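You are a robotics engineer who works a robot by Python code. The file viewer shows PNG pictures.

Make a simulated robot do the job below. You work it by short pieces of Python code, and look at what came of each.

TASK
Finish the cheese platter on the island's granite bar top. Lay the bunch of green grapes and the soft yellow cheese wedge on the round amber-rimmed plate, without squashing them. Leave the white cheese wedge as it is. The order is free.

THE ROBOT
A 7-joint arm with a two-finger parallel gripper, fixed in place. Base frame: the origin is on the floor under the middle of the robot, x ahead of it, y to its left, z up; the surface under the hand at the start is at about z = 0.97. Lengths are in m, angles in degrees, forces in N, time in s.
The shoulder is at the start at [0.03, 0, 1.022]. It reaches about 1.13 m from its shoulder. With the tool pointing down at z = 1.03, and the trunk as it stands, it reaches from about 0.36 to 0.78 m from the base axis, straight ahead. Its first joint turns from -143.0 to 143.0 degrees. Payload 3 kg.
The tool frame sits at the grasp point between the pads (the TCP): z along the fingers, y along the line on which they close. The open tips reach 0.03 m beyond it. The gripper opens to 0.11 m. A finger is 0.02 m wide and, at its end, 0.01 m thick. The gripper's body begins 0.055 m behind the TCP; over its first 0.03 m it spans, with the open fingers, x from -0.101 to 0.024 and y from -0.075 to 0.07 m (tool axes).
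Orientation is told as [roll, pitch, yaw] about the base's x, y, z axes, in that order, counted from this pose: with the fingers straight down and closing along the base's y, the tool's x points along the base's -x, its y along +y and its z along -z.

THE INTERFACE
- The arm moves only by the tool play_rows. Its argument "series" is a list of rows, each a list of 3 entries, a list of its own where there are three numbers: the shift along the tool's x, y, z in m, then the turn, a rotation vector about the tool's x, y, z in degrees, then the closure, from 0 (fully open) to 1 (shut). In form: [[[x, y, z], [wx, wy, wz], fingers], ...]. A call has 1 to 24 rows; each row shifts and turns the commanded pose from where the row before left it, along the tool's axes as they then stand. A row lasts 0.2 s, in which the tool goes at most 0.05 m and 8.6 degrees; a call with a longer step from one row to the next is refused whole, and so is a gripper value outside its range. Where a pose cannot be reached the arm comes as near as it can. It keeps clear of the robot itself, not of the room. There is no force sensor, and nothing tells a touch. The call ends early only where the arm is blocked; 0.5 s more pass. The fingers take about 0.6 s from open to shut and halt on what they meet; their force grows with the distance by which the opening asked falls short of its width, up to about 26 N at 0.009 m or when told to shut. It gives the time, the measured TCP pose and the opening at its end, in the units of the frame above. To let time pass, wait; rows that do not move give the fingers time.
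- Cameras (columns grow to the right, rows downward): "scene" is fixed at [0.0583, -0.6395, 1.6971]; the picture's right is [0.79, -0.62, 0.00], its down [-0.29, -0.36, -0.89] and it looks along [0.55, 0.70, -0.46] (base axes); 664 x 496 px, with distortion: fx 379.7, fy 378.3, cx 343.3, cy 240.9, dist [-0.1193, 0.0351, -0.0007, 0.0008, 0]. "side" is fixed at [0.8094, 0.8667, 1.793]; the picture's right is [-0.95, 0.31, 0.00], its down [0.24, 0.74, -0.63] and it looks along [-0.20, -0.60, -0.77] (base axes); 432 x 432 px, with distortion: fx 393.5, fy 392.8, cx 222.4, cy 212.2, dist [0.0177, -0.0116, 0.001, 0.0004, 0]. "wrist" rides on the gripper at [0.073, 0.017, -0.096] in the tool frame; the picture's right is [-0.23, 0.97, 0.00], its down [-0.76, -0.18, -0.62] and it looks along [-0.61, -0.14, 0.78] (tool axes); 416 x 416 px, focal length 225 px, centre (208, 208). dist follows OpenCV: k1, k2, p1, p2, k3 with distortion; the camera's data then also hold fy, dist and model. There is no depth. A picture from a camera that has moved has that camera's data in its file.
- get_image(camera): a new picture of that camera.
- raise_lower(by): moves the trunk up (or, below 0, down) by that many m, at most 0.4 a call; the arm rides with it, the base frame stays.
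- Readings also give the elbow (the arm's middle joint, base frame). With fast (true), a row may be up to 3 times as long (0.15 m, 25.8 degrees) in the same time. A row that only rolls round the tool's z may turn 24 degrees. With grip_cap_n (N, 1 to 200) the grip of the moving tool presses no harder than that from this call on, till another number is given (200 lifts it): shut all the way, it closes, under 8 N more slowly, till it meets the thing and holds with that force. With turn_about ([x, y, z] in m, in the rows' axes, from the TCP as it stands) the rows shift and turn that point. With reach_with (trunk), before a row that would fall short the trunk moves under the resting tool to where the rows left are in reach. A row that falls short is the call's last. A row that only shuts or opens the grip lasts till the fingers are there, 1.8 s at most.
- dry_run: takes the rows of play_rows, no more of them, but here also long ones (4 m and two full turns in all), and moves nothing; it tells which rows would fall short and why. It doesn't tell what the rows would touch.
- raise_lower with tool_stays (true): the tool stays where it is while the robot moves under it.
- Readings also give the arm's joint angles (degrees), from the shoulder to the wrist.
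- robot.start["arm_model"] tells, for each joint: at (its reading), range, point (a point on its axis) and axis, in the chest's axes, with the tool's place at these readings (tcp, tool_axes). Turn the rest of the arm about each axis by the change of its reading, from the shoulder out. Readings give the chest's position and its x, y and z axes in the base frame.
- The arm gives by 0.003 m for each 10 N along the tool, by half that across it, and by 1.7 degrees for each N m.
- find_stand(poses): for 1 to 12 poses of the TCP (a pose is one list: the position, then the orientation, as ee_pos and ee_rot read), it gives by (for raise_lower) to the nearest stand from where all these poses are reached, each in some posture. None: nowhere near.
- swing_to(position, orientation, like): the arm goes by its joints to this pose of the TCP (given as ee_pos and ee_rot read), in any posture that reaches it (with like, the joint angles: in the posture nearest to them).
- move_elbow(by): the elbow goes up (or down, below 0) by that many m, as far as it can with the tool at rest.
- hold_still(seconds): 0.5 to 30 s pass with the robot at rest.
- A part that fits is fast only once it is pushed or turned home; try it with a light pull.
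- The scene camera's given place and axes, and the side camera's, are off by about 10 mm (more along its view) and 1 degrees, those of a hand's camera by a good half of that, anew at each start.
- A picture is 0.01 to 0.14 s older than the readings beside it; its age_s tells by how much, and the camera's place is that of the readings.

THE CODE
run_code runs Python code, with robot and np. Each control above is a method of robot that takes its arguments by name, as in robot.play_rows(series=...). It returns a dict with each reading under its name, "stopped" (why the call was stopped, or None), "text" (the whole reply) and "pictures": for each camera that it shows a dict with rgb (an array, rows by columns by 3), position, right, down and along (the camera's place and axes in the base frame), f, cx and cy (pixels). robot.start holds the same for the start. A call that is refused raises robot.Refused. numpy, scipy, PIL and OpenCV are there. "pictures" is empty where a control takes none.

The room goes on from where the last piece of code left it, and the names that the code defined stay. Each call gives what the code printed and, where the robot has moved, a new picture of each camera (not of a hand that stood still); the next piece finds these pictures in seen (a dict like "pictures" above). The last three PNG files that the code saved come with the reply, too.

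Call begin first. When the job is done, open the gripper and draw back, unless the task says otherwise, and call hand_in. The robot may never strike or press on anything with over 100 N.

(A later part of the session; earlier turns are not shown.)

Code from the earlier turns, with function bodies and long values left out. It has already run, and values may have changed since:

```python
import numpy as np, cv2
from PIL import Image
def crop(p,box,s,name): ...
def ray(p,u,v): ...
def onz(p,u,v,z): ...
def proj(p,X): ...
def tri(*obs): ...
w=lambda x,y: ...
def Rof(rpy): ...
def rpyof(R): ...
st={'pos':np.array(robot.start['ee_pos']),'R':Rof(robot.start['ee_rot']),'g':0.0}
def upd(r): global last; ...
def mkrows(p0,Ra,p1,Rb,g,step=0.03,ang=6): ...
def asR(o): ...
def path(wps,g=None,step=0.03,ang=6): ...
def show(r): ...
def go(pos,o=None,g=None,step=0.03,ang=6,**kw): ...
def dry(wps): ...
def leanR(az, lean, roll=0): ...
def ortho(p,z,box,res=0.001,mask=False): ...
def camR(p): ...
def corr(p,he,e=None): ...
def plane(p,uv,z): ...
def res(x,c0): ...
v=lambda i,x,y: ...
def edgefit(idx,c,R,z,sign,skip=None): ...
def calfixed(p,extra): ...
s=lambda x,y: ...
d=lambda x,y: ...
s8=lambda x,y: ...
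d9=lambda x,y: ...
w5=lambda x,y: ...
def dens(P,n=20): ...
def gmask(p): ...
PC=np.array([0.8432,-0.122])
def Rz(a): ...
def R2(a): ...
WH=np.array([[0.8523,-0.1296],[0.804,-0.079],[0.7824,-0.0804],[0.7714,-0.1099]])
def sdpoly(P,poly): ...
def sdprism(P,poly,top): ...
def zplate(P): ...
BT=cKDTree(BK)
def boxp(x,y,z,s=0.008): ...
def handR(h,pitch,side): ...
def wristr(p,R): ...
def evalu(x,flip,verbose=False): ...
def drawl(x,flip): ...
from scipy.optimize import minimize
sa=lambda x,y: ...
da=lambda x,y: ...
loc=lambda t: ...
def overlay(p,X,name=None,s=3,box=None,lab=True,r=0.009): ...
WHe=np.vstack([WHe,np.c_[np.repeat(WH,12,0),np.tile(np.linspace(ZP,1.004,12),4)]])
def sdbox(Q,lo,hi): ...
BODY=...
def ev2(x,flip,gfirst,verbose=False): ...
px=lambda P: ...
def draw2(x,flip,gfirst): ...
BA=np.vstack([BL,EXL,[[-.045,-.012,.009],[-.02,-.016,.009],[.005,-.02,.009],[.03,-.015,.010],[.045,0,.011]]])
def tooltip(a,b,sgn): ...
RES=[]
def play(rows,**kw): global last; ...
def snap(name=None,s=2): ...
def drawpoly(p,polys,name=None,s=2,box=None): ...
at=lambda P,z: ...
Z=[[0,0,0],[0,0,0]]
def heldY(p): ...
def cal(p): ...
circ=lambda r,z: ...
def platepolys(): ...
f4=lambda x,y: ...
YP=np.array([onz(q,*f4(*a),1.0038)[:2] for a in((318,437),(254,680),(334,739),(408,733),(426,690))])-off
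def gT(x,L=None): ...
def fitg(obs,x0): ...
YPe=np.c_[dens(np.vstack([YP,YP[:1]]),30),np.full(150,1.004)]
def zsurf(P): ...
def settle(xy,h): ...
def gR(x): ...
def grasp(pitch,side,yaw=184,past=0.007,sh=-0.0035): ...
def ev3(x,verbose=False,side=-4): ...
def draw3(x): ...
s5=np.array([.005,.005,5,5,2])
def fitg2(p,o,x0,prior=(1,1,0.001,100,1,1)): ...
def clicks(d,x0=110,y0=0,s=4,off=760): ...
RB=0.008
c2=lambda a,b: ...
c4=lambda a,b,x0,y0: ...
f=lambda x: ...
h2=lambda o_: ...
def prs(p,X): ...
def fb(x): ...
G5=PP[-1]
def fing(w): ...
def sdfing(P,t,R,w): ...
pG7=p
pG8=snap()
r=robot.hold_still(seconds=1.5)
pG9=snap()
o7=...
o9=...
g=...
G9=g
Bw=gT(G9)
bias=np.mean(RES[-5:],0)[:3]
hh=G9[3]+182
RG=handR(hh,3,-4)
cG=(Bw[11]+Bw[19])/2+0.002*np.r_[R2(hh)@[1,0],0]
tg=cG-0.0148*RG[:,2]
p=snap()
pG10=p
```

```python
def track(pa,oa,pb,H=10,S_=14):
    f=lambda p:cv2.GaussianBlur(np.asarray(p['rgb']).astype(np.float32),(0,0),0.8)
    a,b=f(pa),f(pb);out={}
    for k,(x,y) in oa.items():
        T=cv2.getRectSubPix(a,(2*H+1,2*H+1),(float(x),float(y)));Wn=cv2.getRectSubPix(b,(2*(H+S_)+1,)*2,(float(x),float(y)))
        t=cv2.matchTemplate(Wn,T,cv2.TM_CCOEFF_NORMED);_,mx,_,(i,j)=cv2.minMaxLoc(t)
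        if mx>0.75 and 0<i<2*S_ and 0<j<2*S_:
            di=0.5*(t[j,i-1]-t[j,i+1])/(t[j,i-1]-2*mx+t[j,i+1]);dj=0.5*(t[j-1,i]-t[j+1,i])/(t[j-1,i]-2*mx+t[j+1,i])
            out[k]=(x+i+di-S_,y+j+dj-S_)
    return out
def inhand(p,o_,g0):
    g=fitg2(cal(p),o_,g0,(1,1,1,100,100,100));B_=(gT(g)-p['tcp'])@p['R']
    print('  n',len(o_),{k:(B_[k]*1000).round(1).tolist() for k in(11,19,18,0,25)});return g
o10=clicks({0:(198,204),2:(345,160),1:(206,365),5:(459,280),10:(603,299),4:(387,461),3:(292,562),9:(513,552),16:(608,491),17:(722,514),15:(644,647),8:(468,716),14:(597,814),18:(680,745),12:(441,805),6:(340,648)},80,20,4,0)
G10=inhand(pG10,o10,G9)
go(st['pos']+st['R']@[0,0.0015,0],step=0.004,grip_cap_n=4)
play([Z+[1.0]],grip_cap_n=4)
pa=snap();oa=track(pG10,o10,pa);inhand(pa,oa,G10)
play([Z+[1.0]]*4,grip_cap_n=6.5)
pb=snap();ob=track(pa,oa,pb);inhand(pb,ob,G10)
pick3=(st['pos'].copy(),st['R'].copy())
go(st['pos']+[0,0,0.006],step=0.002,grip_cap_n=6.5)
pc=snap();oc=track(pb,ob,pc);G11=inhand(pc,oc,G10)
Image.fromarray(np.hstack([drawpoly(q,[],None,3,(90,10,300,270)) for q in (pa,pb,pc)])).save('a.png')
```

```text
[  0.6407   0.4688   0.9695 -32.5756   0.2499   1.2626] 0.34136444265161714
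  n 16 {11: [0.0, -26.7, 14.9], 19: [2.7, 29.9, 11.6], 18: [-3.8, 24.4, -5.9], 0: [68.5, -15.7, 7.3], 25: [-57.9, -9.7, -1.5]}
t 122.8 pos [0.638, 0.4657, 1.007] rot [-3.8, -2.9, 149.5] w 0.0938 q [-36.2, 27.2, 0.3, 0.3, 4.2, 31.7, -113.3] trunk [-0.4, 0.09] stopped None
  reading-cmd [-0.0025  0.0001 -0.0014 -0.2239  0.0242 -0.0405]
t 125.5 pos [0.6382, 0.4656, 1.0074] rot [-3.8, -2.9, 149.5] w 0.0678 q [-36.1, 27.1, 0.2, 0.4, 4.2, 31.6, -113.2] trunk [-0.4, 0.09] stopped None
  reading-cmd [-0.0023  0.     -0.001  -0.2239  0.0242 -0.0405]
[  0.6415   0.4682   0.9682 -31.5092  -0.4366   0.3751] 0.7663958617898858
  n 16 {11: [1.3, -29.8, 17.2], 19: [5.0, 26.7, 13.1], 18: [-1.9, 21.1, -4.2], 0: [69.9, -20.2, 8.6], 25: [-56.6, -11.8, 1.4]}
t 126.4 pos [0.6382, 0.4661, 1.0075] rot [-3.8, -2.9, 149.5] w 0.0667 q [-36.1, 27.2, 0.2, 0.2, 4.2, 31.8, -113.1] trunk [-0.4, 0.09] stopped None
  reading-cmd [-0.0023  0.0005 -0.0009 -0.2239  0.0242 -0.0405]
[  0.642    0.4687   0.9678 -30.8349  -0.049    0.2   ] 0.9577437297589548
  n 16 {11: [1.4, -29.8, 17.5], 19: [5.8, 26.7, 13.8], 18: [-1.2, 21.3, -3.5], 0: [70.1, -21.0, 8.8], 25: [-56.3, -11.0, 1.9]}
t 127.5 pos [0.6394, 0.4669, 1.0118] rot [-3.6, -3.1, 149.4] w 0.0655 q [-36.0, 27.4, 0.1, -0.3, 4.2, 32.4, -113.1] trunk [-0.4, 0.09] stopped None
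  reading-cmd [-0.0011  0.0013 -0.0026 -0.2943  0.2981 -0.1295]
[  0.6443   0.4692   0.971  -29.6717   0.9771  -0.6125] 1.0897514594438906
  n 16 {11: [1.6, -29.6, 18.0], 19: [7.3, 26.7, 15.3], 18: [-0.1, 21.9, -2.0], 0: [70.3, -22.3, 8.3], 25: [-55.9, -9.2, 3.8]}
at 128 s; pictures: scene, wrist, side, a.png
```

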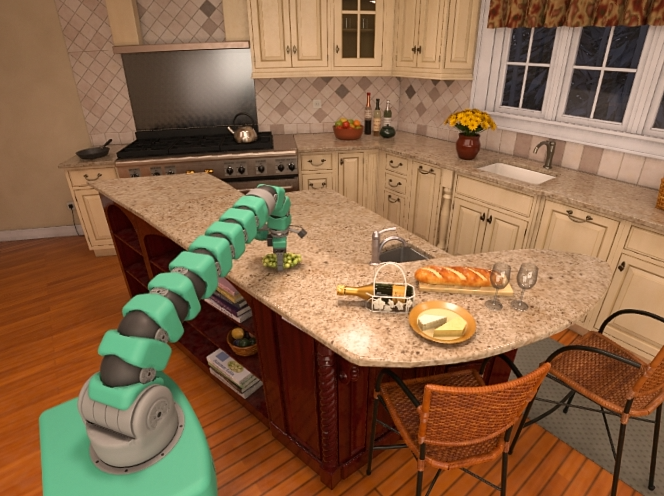

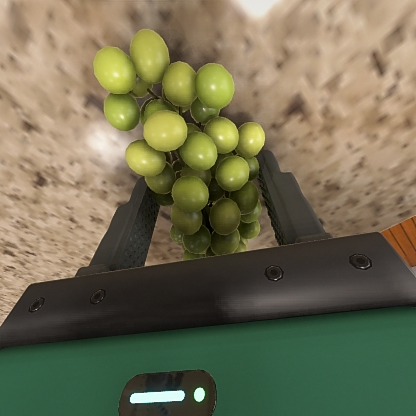

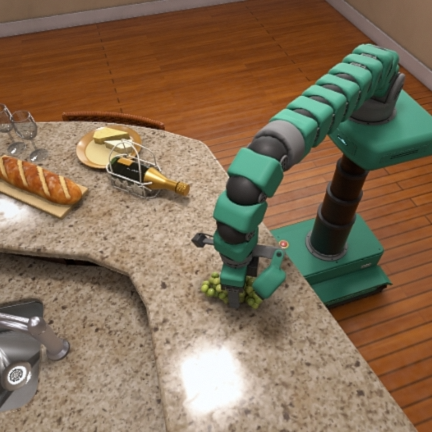

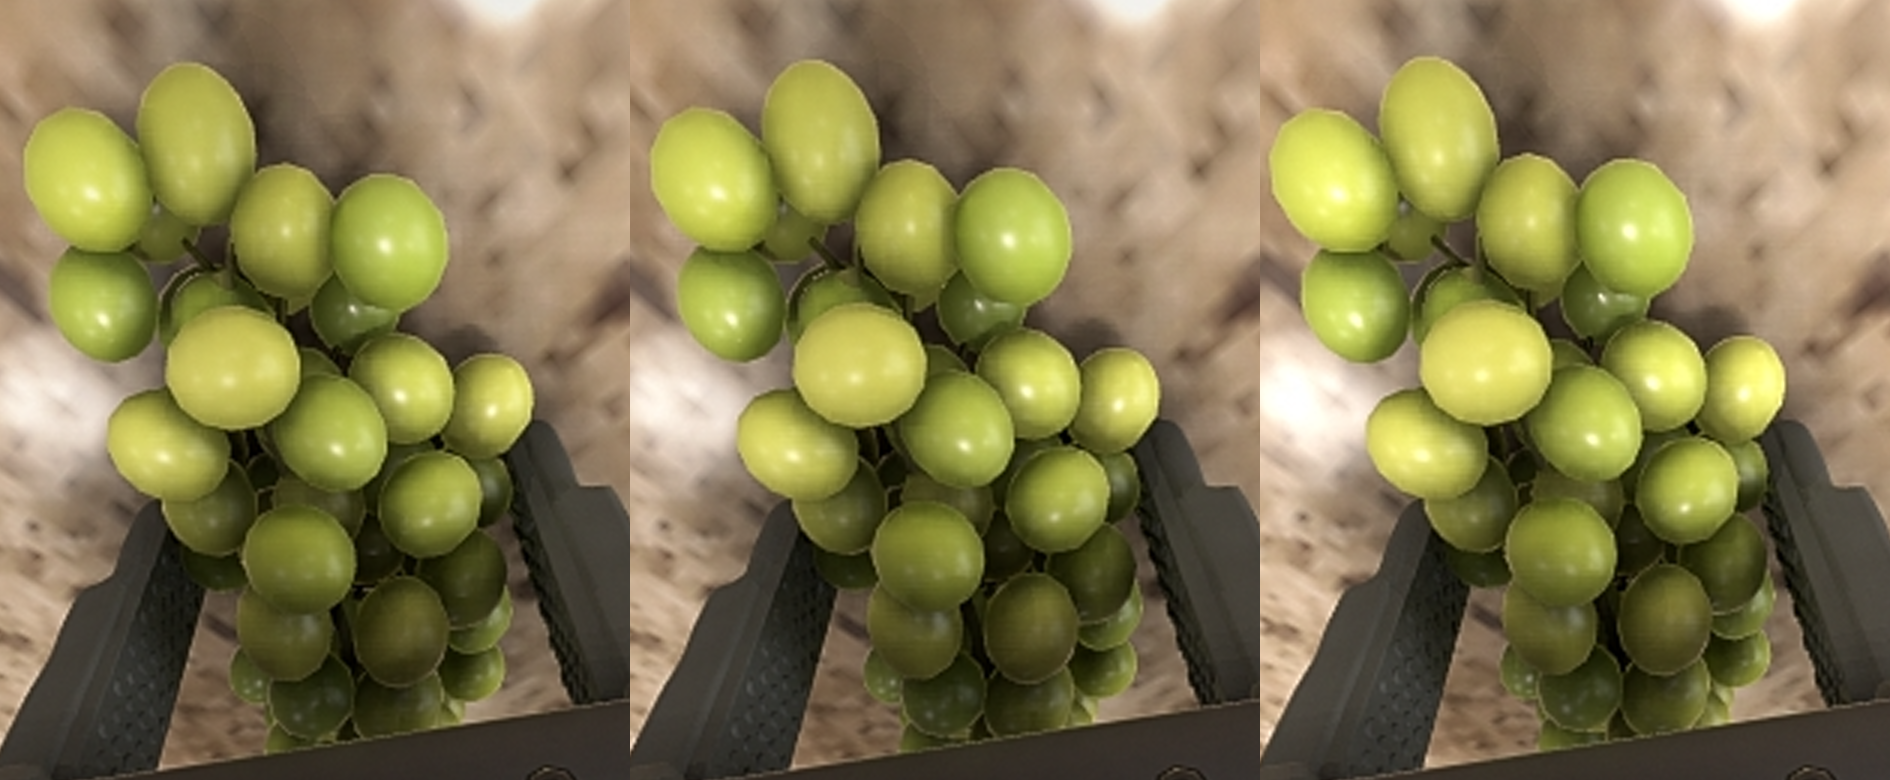

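```python
pp,op=pc,oc
for i in range(4):
    r=robot.hold_still(seconds=1.0);last=r;print(r['grip_width'])
    pn=snap();on=track(pc,oc,pn);G11=inhand(pn,on,G11)
Image.fromarray(np.hstack([drawpoly(q,[],None,3,(80,10,300,270)) for q in (pc,pn)])).save('a.png')
```

```text
0.0655
[  0.6445   0.4694   0.971  -29.6777   1.0957  -0.7669] 1.112748020619926
  n 16 {11: [1.6, -29.6, 18.1], 19: [7.3, 26.8, 15.3], 18: [-0.1, 21.9, -2.0], 0: [70.3, -22.3, 8.3], 25: [-55.9, -9.2, 3.9]}
0.0655
[  0.6445   0.4694   0.971  -29.6882   1.0988  -0.7727] 1.1214439781959147
  n 16 {11: [1.6, -29.6, 18.1], 19: [7.3, 26.8, 15.3], 18: [-0.1, 21.9, -2.0], 0: [70.3, -22.3, 8.3], 25: [-55.9, -9.2, 3.8]}
0.0655
[  0.6445   0.4694   0.971  -29.6972   1.1103  -0.8089] 1.1141326625804062
  n 16 {11: [1.6, -29.6, 18.1], 19: [7.3, 26.7, 15.4], 18: [-0.1, 21.8, -1.9], 0: [70.3, -22.3, 8.3], 25: [-55.9, -9.2, 3.9]}
0.0655
[  0.6446   0.4694   0.9709 -29.6951   1.0911  -0.8337] 1.110284172682174
  n 16 {11: [1.6, -29.6, 18.1], 19: [7.3, 26.7, 15.4], 18: [-0.1, 21.8, -1.9], 0: [70.3, -22.3, 8.3], 25: [-55.9, -9.2, 4.0]}
at 132 s; pictures: scene, wrist, side, a.png
```

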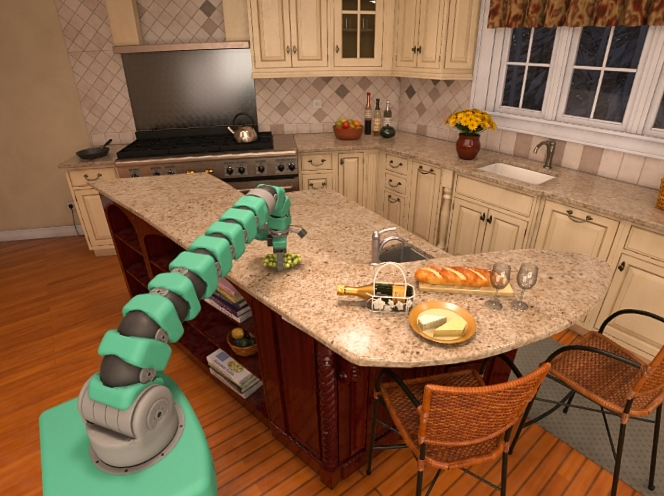

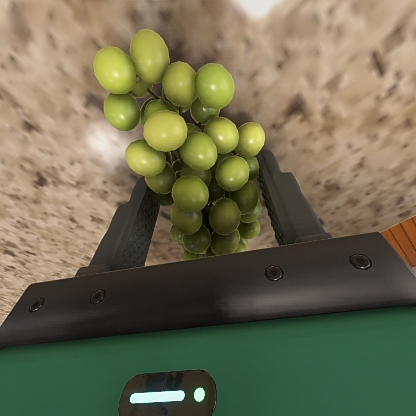

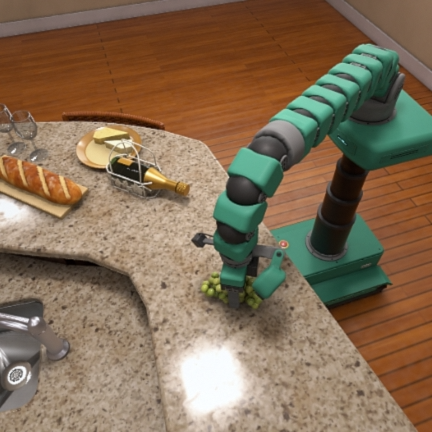

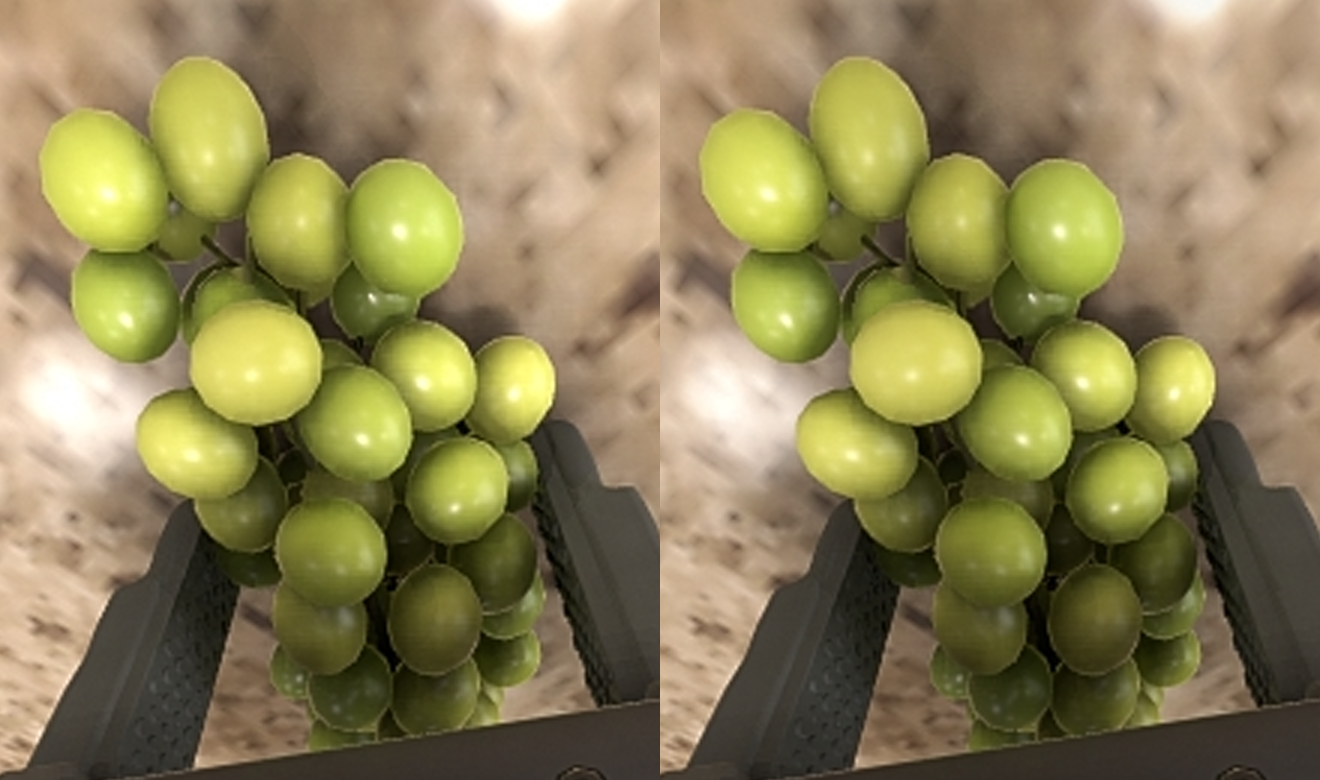

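```python
go(st['pos']+[-0.003,-0.002,0.007],step=0.002,grip_cap_n=6.5)
pn=snap();on=track(pc,oc,pn);G11=inhand(pn,on,G11)
print('lowest berry centre above bar',(gT(G11)[:,2].min()-0.9695).round(4))
assert last['grip_width']>0.063
z_=st['pos'][2];R_=st['R'].copy()
wps=[([0.63,0.43,z_],Rz(-20)@R_),([0.63,0.39,z_],Rz(-70)@R_)]
dry(wps)
play(path(wps[:1],step=0.006,ang=3),grip_cap_n=6.5)
pn=snap();on=track(pc,oc,pn);G11=inhand(pn,on,G11+[0,-.04,0,-20,0,0])
Image.fromarray(np.hstack([drawpoly(q,[],None,3,(80,10,300,270)) for q in (pc,pn)])).save('a.png')
```

```text
t 132.6 pos [0.6359, 0.4653, 1.0208] rot [-3.8, -3.0, 149.4] w 0.0655 q [-35.9, 26.5, 0.0, 0.8, 4.3, 31.7, -113.1] trunk [-0.4, 0.09] stopped None
  reading-cmd [-0.0016  0.0017 -0.0006 -0.173   0.1105 -0.1403]
[  0.6409   0.4676   0.9801 -29.6367   1.0863  -0.7513] 1.1294556767978596
  n 16 {11: [1.6, -29.6, 17.9], 19: [7.4, 26.8, 15.2], 18: [-0.1, 21.9, -2.1], 0: [70.3, -22.3, 8.2], 25: [-55.8, -9.1, 3.7]}
lowest berry centre above bar 0.0188
every row is in reach
t 134.6 pos [0.6289, 0.4316, 1.0191] rot [-4.0, -2.5, 129.6] w 0.0655 q [-37.5, 22.8, 2.0, 6.9, 1.5, 26.7, -96.0] trunk [-0.4, 0.09] stopped None
  reading-cmd [-0.0011  0.0016 -0.0023 -0.3832 -0.3097  0.0492]
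[  0.6338   0.4306   0.9786 -48.5352  -0.7442  -1.1522] 1.247328478001513
  n 16 {11: [1.6, -28.8, 18.7], 19: [8.2, 27.3, 14.0], 18: [0.7, 21.9, -3.2], 0: [70.4, -22.9, 8.9], 25: [-55.5, -8.1, 3.6]}
at 135 s; pictures: scene, wrist, side, a.png
```

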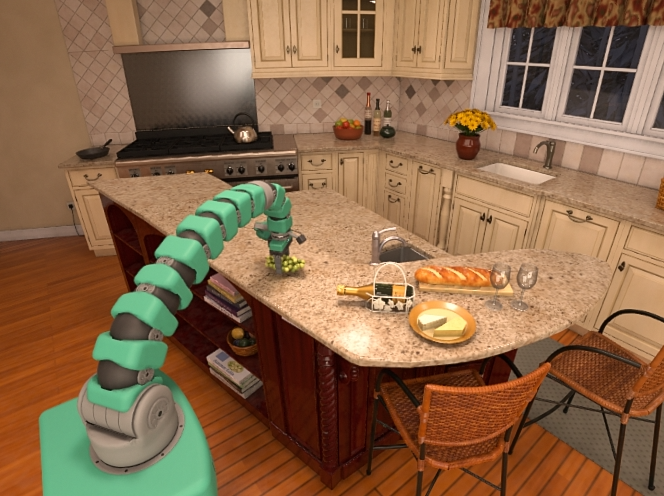

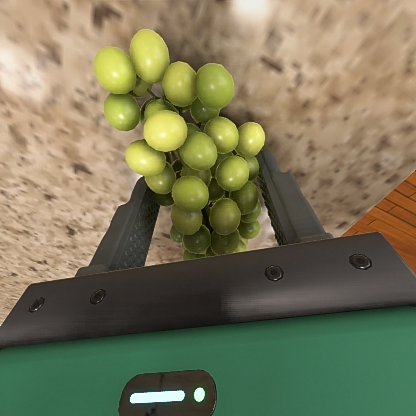

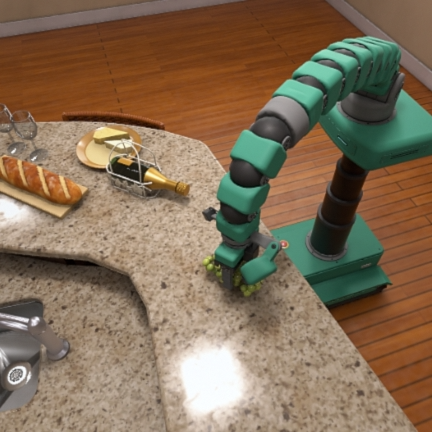

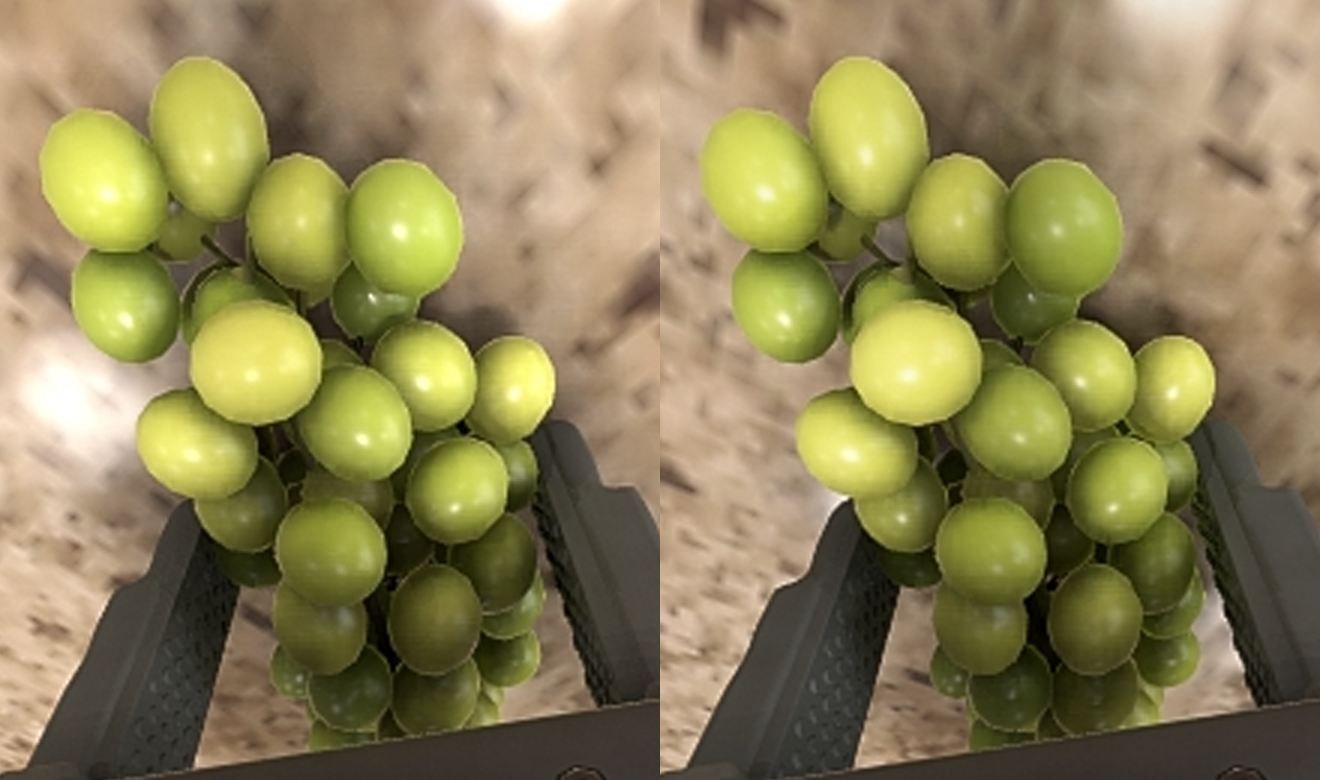

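```python
play(path(wps[1:],step=0.006,ang=4),grip_cap_n=6.5)
pn=snap();on=track(pc,oc,pn);G11=inhand(pn,on,G11+[0,-.04,0,-50,0,0])
print('pick z',pick3[0][2],'now',st['pos'][2])
go([*st['pos'][:2],pick3[0][2]+0.0015],step=0.002,grip_cap_n=6.5)
pd=snap();od=track(pc,oc,pd);G11=inhand(pd,od,G11)
play([Z+[0.33]],grip_cap_n=6.5);play([Z+[0.15]],grip_cap_n=6.5)
pe=snap();oe=track(pd,od,pe);G12=inhand(pe,oe,G11)
Image.fromarray(np.hstack([drawpoly(q,[],None,4,(80,10,300,270)) for q in (pd,pe)])).save('a.png')
```

```text
t 137.7 pos [0.6284, 0.391, 1.0198] rot [-4.2, -2.7, 79.9] w 0.0655 q [-45.5, 20.8, 8.6, 10.0, -9.1, 24.0, -47.5] trunk [-0.4, 0.09] stopped None
  reading-cmd [-0.0016  0.001  -0.0016 -0.3226 -0.139   0.3393]
[  0.6268   0.3843   0.9761 -95.8159  -7.1637  -5.7418] 1.4818131103711087
  n 11 {11: [2.1, -27.0, 25.2], 19: [9.9, 28.0, 13.6], 18: [0.8, 21.0, -2.1], 0: [69.9, -25.0, 9.0], 25: [-55.5, -5.7, 12.8]}
pick z 1.0083924962529025 now 1.0213924962529024
t 139.1 pos [0.63, 0.3902, 1.0093] rot [-4.2, -2.7, 79.9] w 0.0655 q [-45.4, 21.1, 8.7, 10.0, -8.8, 23.6, -47.7] trunk [-0.4, 0.09] stopped None
  reading-cmd [ 0.      0.0002 -0.0006 -0.3226 -0.139   0.3393]
[  0.6288   0.3835   0.9655 -96.0032  -6.9664  -5.2924] 1.5235498768239664
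  n 11 {11: [2.3, -27.3, 25.3], 19: [10.0, 27.7, 13.8], 18: [1.1, 20.7, -2.0], 0: [70.2, -25.1, 9.6], 25: [-55.3, -6.2, 12.4]}
t 139.7 pos [0.6287, 0.3899, 1.0084] rot [-4.2, -2.7, 79.9] w 0.0736 q [-45.4, 21.0, 8.7, 10.1, -8.9, 23.5, -47.6] trunk [-0.4, 0.09] stopped None
  reading-cmd [-0.0013 -0.0001 -0.0015 -0.3226 -0.139   0.3393]
t 140.5 pos [0.63, 0.3904, 1.0088] rot [-4.2, -2.7, 79.9] w 0.0936 q [-45.4, 21.1, 8.7, 10.0, -8.8, 23.6, -47.7] trunk [-0.4, 0.09] stopped None
  reading-cmd [ 0.      0.0004 -0.0011 -0.3226 -0.139   0.3393]
[  0.6287   0.3832   0.9657 -96.0792  -7.731   -4.8633] 1.4440123088087686
  n 11 {11: [3.0, -27.6, 24.9], 19: [10.6, 27.3, 12.8], 18: [1.8, 20.1, -3.0], 0: [71.0, -25.3, 9.6], 25: [-54.6, -6.9, 11.4]}
at 141 s; pictures: scene, wrist, side, a.png
```

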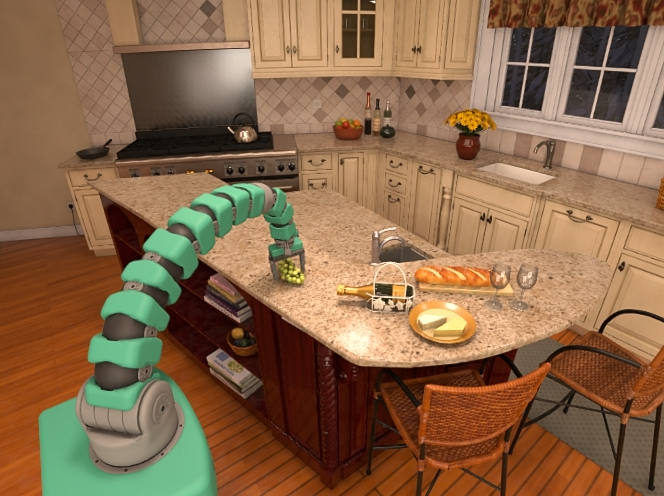

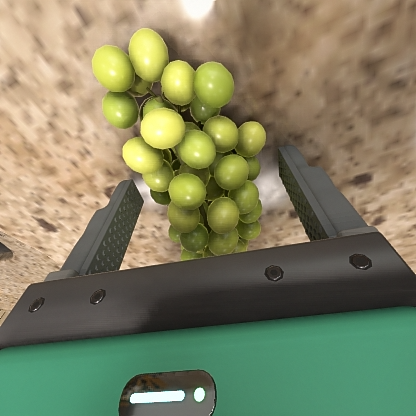

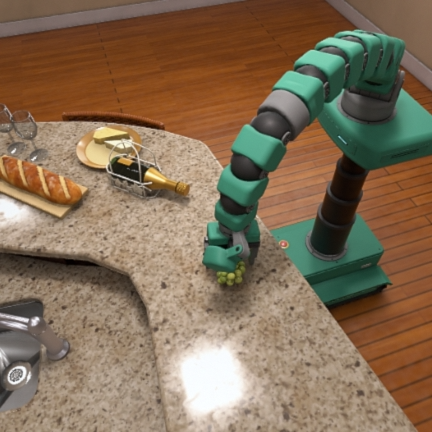

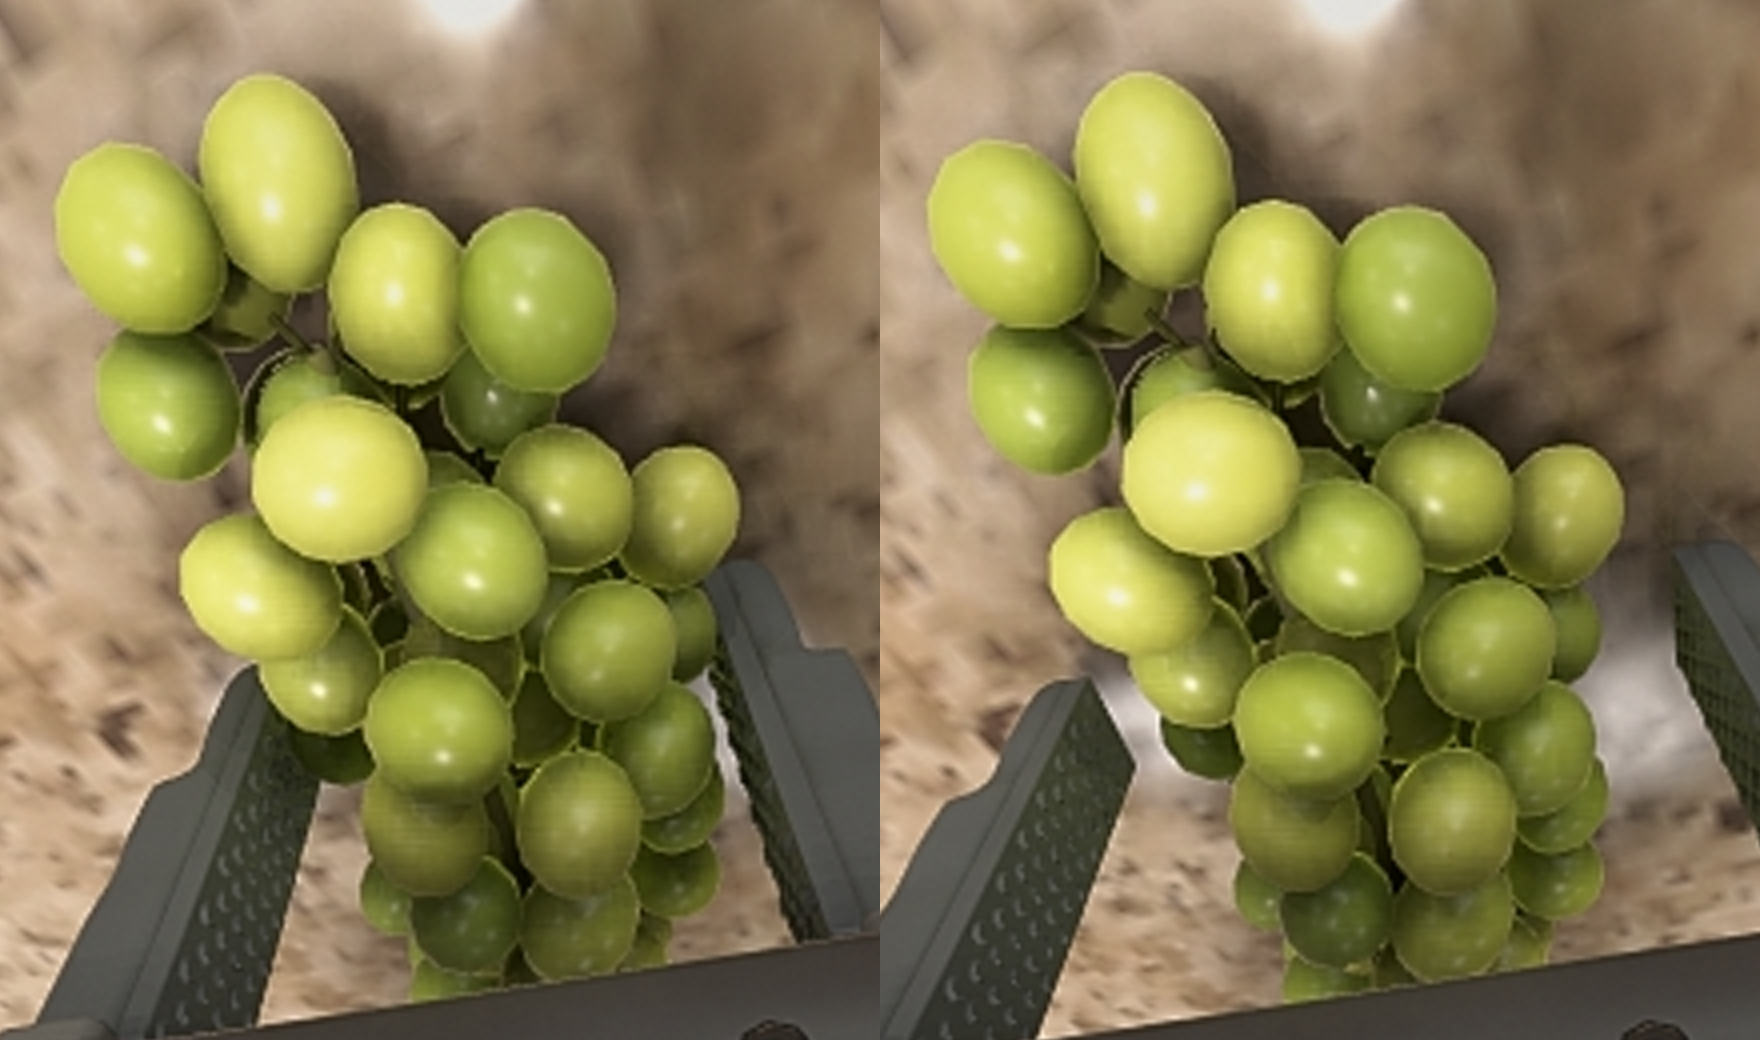

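```python
oe=clicks({0:(1013,234),2:(1155,180),1:(1042,398),5:(1275,290),10:(1416,298),4:(1211,473),3:(1130,580),9:(1343,556),16:(1442,496),17:(1567,516),15:(1487,647),8:(1309,725),14:(1453,821),18:(1535,748),12:(1295,825),6:(1192,660),13:(1337,910),20:(1452,920),28:(1558,878)},80,10,4,880)
G12=inhand(pe,oe,[0.63,0.39,0.9695,-100,0,0])
RB=0.0088
def grasp(pitch,side,yaw=180,zm=0.017,xm=0.0042):
    R=handR(yaw,pitch,side);c=(BA[11]+BA[19])/2+[0,0.001,0]
    return c-R@[xm,0,zm],R
WO=0.074
def ev3(x,verbose=False,side=2):
    g=settle(PC+x[:2],x[2]+180);g[4]-=x[4];Rg=gR(g);B_=BA@Rg.T+[*g[:2],0];g[2]=(zsurf(B_)-B_[:,2]).max();Bw=gT(g)
    t,R=grasp(x[3],side);t=Rg@t+g[:3];R=Rg@R;Fg=fing(WO)@R.T+t
    c=dict(gw=sdprism(Bw,WH,1.004).min()-RB,gy=sdprism(Bw,YP,1.004).min()-RB,grim=0.104-RB-np.linalg.norm(Bw[:,:2]-PC,axis=1).max(),
      fgw=sdfing(WHe,t,R,WO).min(),fgy=sdfing(YPe,t,R,WO).min(),fgp=(Fg[:,2]-zplate(Fg)).min(),bg=BT.query(np.vstack([BODY@R.T+t,Fg]))[0].min()/5,rg=0.005+(0.755-wristr(t,R))/2)
    if verbose: print(x,g,{k:round(float(v),4) for k,v in c.items()},t,rpyof(R));return Bw,Fg,t,R,g
    a=np.array(list(c.values()));return 0.0007*np.log(np.exp(-a/0.0007).sum())+abs(x[4])*1e-4+max(0,x[4]-3)*1e-3+0.1*np.linalg.norm(x[:2])
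ims=[];S3=[]
for x0_ in([0.03,0.048,-28,20,2],[0.032,0.043,-33,24,1]):
    x=np.array(x0_,float)
    for rep in range(2):
        r_=minimize(lambda u_:ev3(x+u_*s5),np.zeros(5),method='Nelder-Mead',options=dict(maxfev=200,initial_simplex=np.vstack([np.zeros(5),0.6*np.eye(5)])));x=x+r_.x*s5
    print(r_.fun);S3.append(x);ims.append(draw3(x))
Image.fromarray(np.hstack(ims)).save('a.png')
```

```text
[  0.6326   0.3874   0.9698 -97.618   -0.1166   2.1483] 0.49047550501465875
  n 19 {11: [1.3, -28.6, 17.0], 19: [8.4, 27.5, 12.8], 18: [1.9, 22.3, -4.7], 0: [70.6, -23.1, 10.9], 25: [-54.8, -7.4, -1.2]}
0.003818919958400534
[  0.0302   0.0445 -28.8309  19.8062   0.3369] [  0.8734  -0.0775   0.9795 151.1691  -1.1892   3.9423] {'gw': 0.0031, 'gy': 0.0272, 'grim': 0.0045, 'fgw': 0.0023, 'fgy': 0.0229, 'fgp': 0.0031, 'bg': 0.0023, 'rg': 0.0082} [ 0.8682 -0.0757  1.0207] [  3.4755 -23.7158 -30.0107]
0.0034524157772138756
[  0.0292   0.0468 -27.869   23.1208  -1.5196] [  0.8724  -0.0752   0.9802 152.131   -0.1876   3.6112] {'gw': 0.0039, 'gy': 0.0297, 'grim': 0.0038, 'fgw': 0.0032, 'fgy': 0.0263, 'fgp': 0.0035, 'bg': 0.0029, 'rg': 0.0134} [ 0.8669 -0.0724  1.0212] [  2.4443 -26.7137 -28.8304]
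at 141 s; pictures: a.png
```

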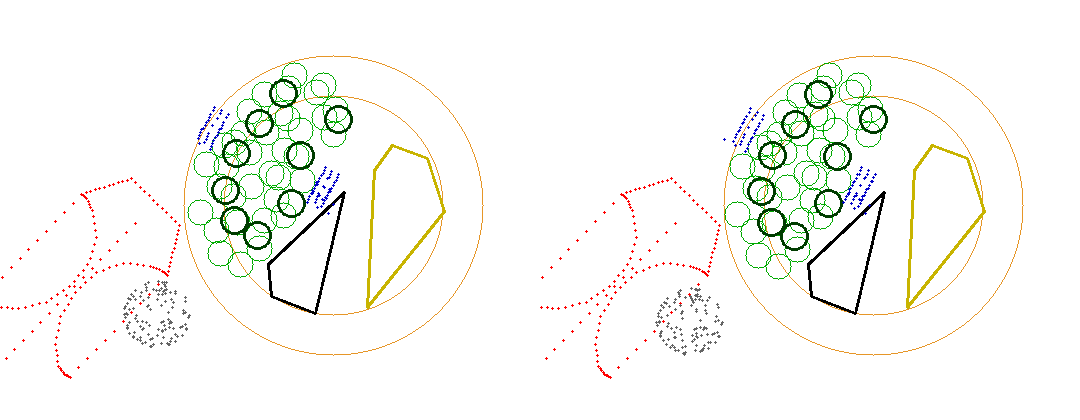

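```python
BODY=np.vstack([BODY,np.linspace([.03,.01,-.135],[.081,.02,-.125],8),np.linspace([.03,.01,-.16],[.085,.02,-.135],8)])
for side in(3,6):
  for x in ([0.029,0.0475,-27,23,2],[0.028,0.049,-25,23,2],[0.028,0.049,-25,26,2],[0.0305,0.046,-28,26,2]):
    print(side,end=' ');ev3(np.array(x),True,side)
```

```text
3 [  0.029    0.0475 -27.      23.       2.    ] [  0.8722  -0.0745   0.9808 153.      -3.9231   3.6184] {'gw': 0.0017, 'gy': 0.0292, 'grim': 0.0043, 'fgw': -0.0002, 'fgy': 0.023, 'fgp': 0.0074, 'bg': 0.0042, 'rg': 0.0179} [ 0.8653 -0.0745  1.0217] [  7.7208 -26.4363 -30.015 ]
3 [  0.028   0.049 -25.     23.      2.   ] [  0.8712  -0.073    0.981  155.      -4.2148   3.7552] {'gw': 0.0005, 'gy': 0.0311, 'grim': 0.0036, 'fgw': -0.0003, 'fgy': 0.0237, 'fgp': 0.0078, 'bg': 0.0046, 'rg': 0.0192} [ 0.8642 -0.0734  1.0218] [  8.0537 -26.5573 -28.1448]
3 [  0.028   0.049 -25.     26.      2.   ] [  0.8712  -0.073    0.981  155.      -4.2148   3.7552] {'gw': 0.0005, 'gy': 0.0311, 'grim': 0.0036, 'fgw': -0.0008, 'fgy': 0.0241, 'fgp': 0.0079, 'bg': 0.0034, 'rg': 0.0247} [ 0.8634 -0.073   1.0216] [  8.2808 -29.5269 -28.6277]
3 [  0.0305   0.046  -28.      26.       2.    ] [  0.8737  -0.076    0.9807 152.      -3.5128   3.9613] {'gw': 0.0027, 'gy': 0.0283, 'grim': 0.004, 'fgw': -0.0003, 'fgy': 0.0228, 'fgp': 0.007, 'bg': 0.0035, 'rg': 0.0226} [ 0.866  -0.0751  1.0213] [  7.4906 -29.7748 -31.284 ]
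6 [  0.029    0.0475 -27.      23.       2.    ] [  0.8722  -0.0745   0.9808 153.      -3.9231   3.6184] {'gw': 0.0017, 'gy': 0.0292, 'grim': 0.0043, 'fgw': -0.0022, 'fgy': 0.0216, 'fgp': 0.0068, 'bg': 0.0049, 'rg': 0.0202} [ 0.8649 -0.0753  1.0215] [ 11.055  -26.2451 -31.3054]
6 [  0.028   0.049 -25.     23.      2.   ] [  0.8712  -0.073    0.981  155.      -4.2148   3.7552] {'gw': 0.0005, 'gy': 0.0311, 'grim': 0.0036, 'fgw': -0.0023, 'fgy': 0.0224, 'fgp': 0.0067, 'bg': 0.0047, 'rg': 0.0213} [ 0.8638 -0.0742  1.0217] [ 11.3903 -26.3594 -29.4352]
6 [  0.028   0.049 -25.     26.      2.   ] [  0.8712  -0.073    0.981  155.      -4.2148   3.7552] {'gw': 0.0005, 'gy': 0.0311, 'grim': 0.0036, 'fgw': -0.0026, 'fgy': 0.0227, 'fgp': 0.0068, 'bg': 0.0036, 'rg': 0.0268} [ 0.863  -0.0738  1.0215] [ 11.7074 -29.2987 -30.1143]
6 [  0.0305   0.046  -28.      26.       2.    ] [  0.8737  -0.076    0.9807 152.      -3.5128   3.9613] {'gw': 0.0027, 'gy': 0.0283, 'grim': 0.004, 'fgw': -0.0021, 'fgy': 0.0213, 'fgp': 0.007, 'bg': 0.0044, 'rg': 0.025} [ 0.8656 -0.0759  1.0212] [ 10.9266 -29.5644 -32.7779]
at 141 s; pictures: none, as the robot has not moved
```

```python
RB=0.008
Bw=gT(G12);bias=np.mean(RES[-4:],0)[:3]
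hh=G12[3]+179.5
RG=handR(hh,22,3);cG=(Bw[11]+Bw[19])/2;tg=cG-RG@[0.0042,-0.001,0.0165]
print(tg,bias,'lowest',(fing(.0937)@RG.T+tg)[:,2].min()-G12[2],sdfing(Bw,tg,RG,.0937).min()-RB);print(((Bw-tg)@RG)[[11,19,17,18,31,32,7,15]])
wps=[(st['pos']+[0,0,0.012],None),(tg-bias-0.012*RG[:,2],RG),(tg-bias,RG)]
dry(wps)
play(path(wps,step=0.004,ang=2))
p=snap();pH0=p
Image.fromarray(np.hstack([overlay(cal(p),Bw[:32],None,s=4,box=(80,20,320,280),r=.008),drawpoly(p,[],None,4,(80,20,320,280))])).save('a.png')
```

```text
[0.6304 0.3838 1.0107] [-0.0007  0.0004 -0.0012] lowest 0.008454328494681529 0.009646867360582762
[[ 0.0012 -0.0292  0.016 ]
 [ 0.0072  0.0272  0.017 ]
 [ 0.0234  0.0316  0.012 ]
 [-0.0048  0.024   0.0021]
 [-0.006   0.0201  0.0198]
 [ 0.0233 -0.0311  0.024 ]
 [ 0.0263 -0.0295  0.0066]
 [ 0.011   0.0203 -0.0035]]
every row is in reach
t 144.5 pos [0.6286, 0.3836, 1.008] rot [2.9, -21.7, 80.6] w 0.0936 q [-46.7, 19.4, 16.5, 12.4, 4.9, 20.2, -66.5] trunk [-0.4, 0.09] stopped None
  reading-cmd [-0.0026  0.0002 -0.0039 -0.3153 -0.2633 -0.1953]
at 144 s; pictures: scene, wrist, side, a.png
```

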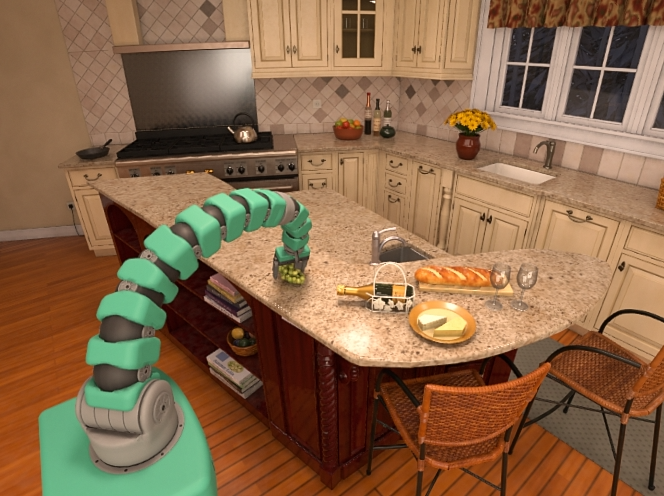

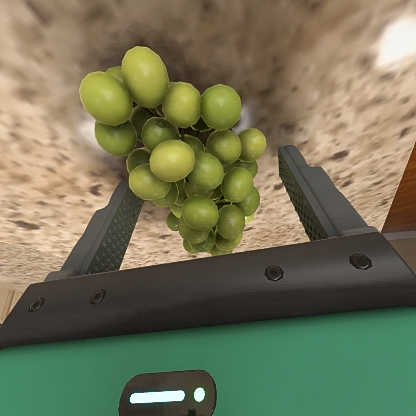

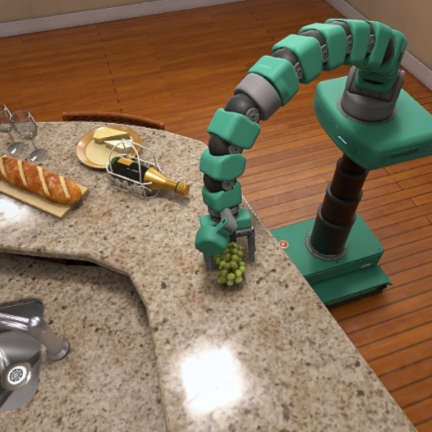

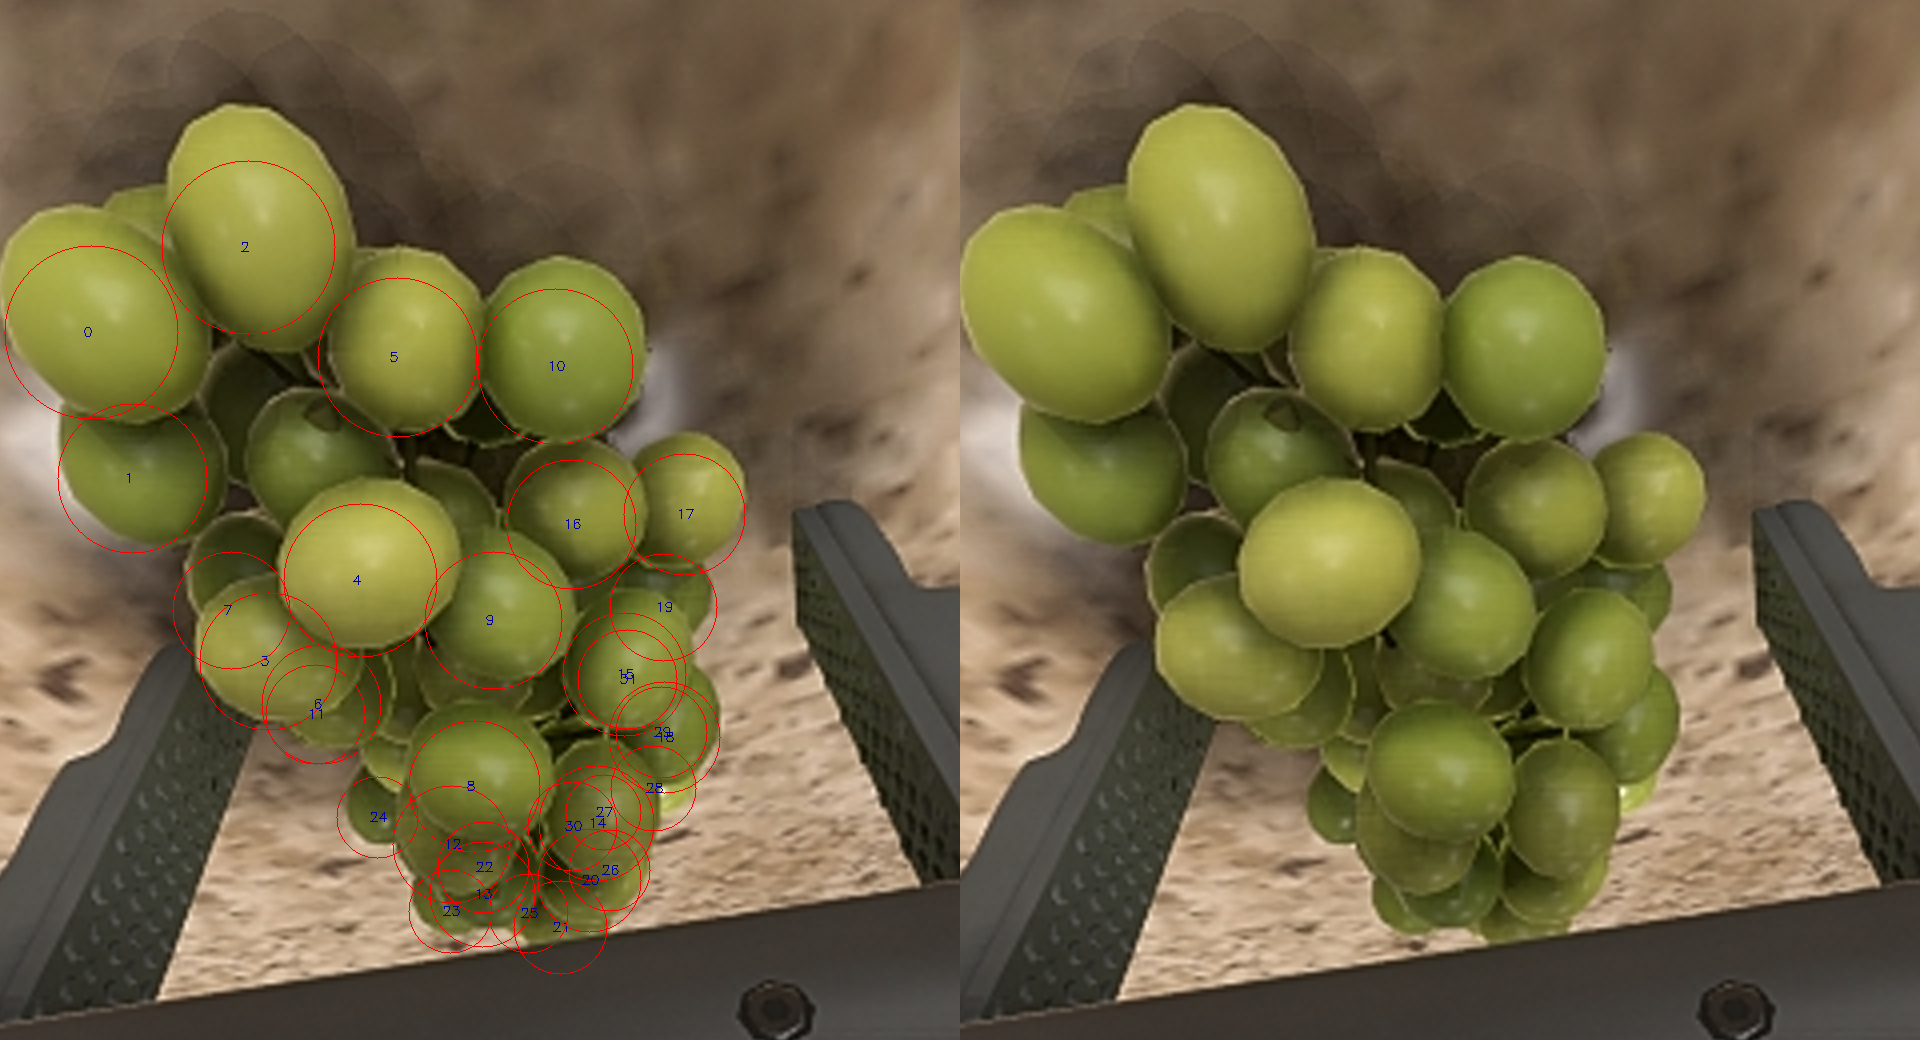

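```python
oH0=clicks({0:(1067,313),2:(1221,227),1:(1102,462),5:(1367,338),10:(1524,348),4:(1329,563),3:(1237,646),9:(1461,604),16:(1536,508),17:(1649,499),15:(1590,659),8:(1440,771),14:(1565,810),18:(1630,722),12:(1417,828),24:(1345,803)},80,20,4,960)
GH=inhand(pH0,oH0,G12)
B_=(gT(GH)-pH0['tcp'])@pH0['R'];dl=(B_[11]+B_[19])/2-[0.0042,-0.001,0.0165];print('shift',dl)
assert np.linalg.norm(dl)<0.005
go(st['pos']+st['R']@dl,step=0.003,grip_cap_n=4)
play([Z+[1.0]],grip_cap_n=4)
pa=snap();oa=track(pH0,oH0,pa);inhand(pa,oa,GH)
play([Z+[1.0]]*4,grip_cap_n=6.5)
pb=snap();ob=track(pa,oa,pb);inhand(pb,ob,GH)
pick4=(st['pos'].copy(),st['R'].copy())
go(st['pos']+[0,0,0.008],step=0.002,grip_cap_n=6.5)
pc=snap();oc=track(pb,ob,pc);GH1=inhand(pc,oc,GH)
r=robot.hold_still(seconds=2.0);last=r;print(r['grip_width'])
pn=snap();on=track(pc,oc,pn);GH1=inhand(pn,on,GH)
Image.fromarray(np.hstack([drawpoly(q,[],None,3,(70,20,290,270)) for q in (pb,pc,pn)])).save('a.png')
```

```text
[  0.6312   0.3879   0.9674 -97.4964  -0.3764   1.9681] 0.2744062278422419
  n 16 {11: [0.2, -29.6, 16.3], 19: [6.4, 26.8, 16.7], 18: [-5.6, 23.5, 1.8], 0: [63.7, -21.6, -11.4], 25: [-58.4, -7.9, 20.2]}
shift [-0.0009 -0.0004  0.    ]
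t 145.1 pos [0.6299, 0.3842, 1.0117] rot [2.9, -21.7, 80.6] w 0.0936 q [-46.7, 19.4, 16.4, 12.3, 4.9, 20.3, -66.5] trunk [-0.4, 0.09] stopped None
  reading-cmd [-0.0018  0.     -0.0005 -0.3153 -0.2633 -0.1953]
t 147.2 pos [0.6305, 0.3857, 1.0117] rot [3.3, -21.7, 80.9] w 0.0684 q [-46.7, 19.6, 16.4, 12.0, 5.2, 20.7, -66.8] trunk [-0.4, 0.09] stopped None
  reading-cmd [-0.0012  0.0015 -0.0005 -0.2552  0.1024  0.2535]
[  0.6321   0.3898   0.9695 -97.3552  -0.5125   2.2482] 0.4349449712236937
  n 16 {11: [1.3, -28.9, 17.5], 19: [7.3, 27.5, 18.3], 18: [-4.6, 24.2, 3.3], 0: [64.9, -20.5, -9.8], 25: [-57.4, -7.4, 21.2]}
t 148.1 pos [0.6295, 0.3844, 1.0114] rot [3.3, -22.1, 81.0] w 0.0673 q [-46.7, 19.5, 16.6, 12.2, 5.3, 20.5, -67.3] trunk [-0.4, 0.09] stopped None
  reading-cmd [-0.0022  0.0002 -0.0008  0.1396  0.0384  0.3537]
[  0.6314   0.3896   0.9688 -97.3138  -0.6464   2.6939] 0.6806944128633972
  n 16 {11: [0.8, -29.1, 18.2], 19: [6.7, 27.3, 18.9], 18: [-5.2, 23.9, 3.9], 0: [64.4, -20.7, -9.1], 25: [-58.0, -7.8, 21.9]}
t 149.4 pos [0.6297, 0.3852, 1.0202] rot [3.0, -22.2, 80.9] w 0.0675 q [-46.5, 19.3, 16.3, 12.1, 5.1, 20.8, -66.7] trunk [-0.4, 0.09] stopped None
  reading-cmd [-0.002   0.001   0.      0.1938 -0.2522  0.141 ]
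[  0.6315   0.3864   0.9769 -95.3001  -0.0224  -5.8223] 0.8742448080847763
  n 12 {11: [0.6, -29.1, 19.3], 19: [8.3, 27.2, 18.8], 18: [-5.8, 24.2, 5.8], 0: [59.6, -22.7, -17.4], 25: [-56.2, -5.8, 31.7]}
0.0675
[  0.6315   0.3862   0.9763 -95.0503  -0.0829  -5.8496] 0.8531935489203567
  n 12 {11: [0.6, -29.1, 19.4], 19: [8.3, 27.1, 18.9], 18: [-5.8, 24.1, 5.8], 0: [59.7, -22.8, -17.1], 25: [-56.3, -5.7, 31.6]}
at 151 s; pictures: scene, wrist, side, a.png
```

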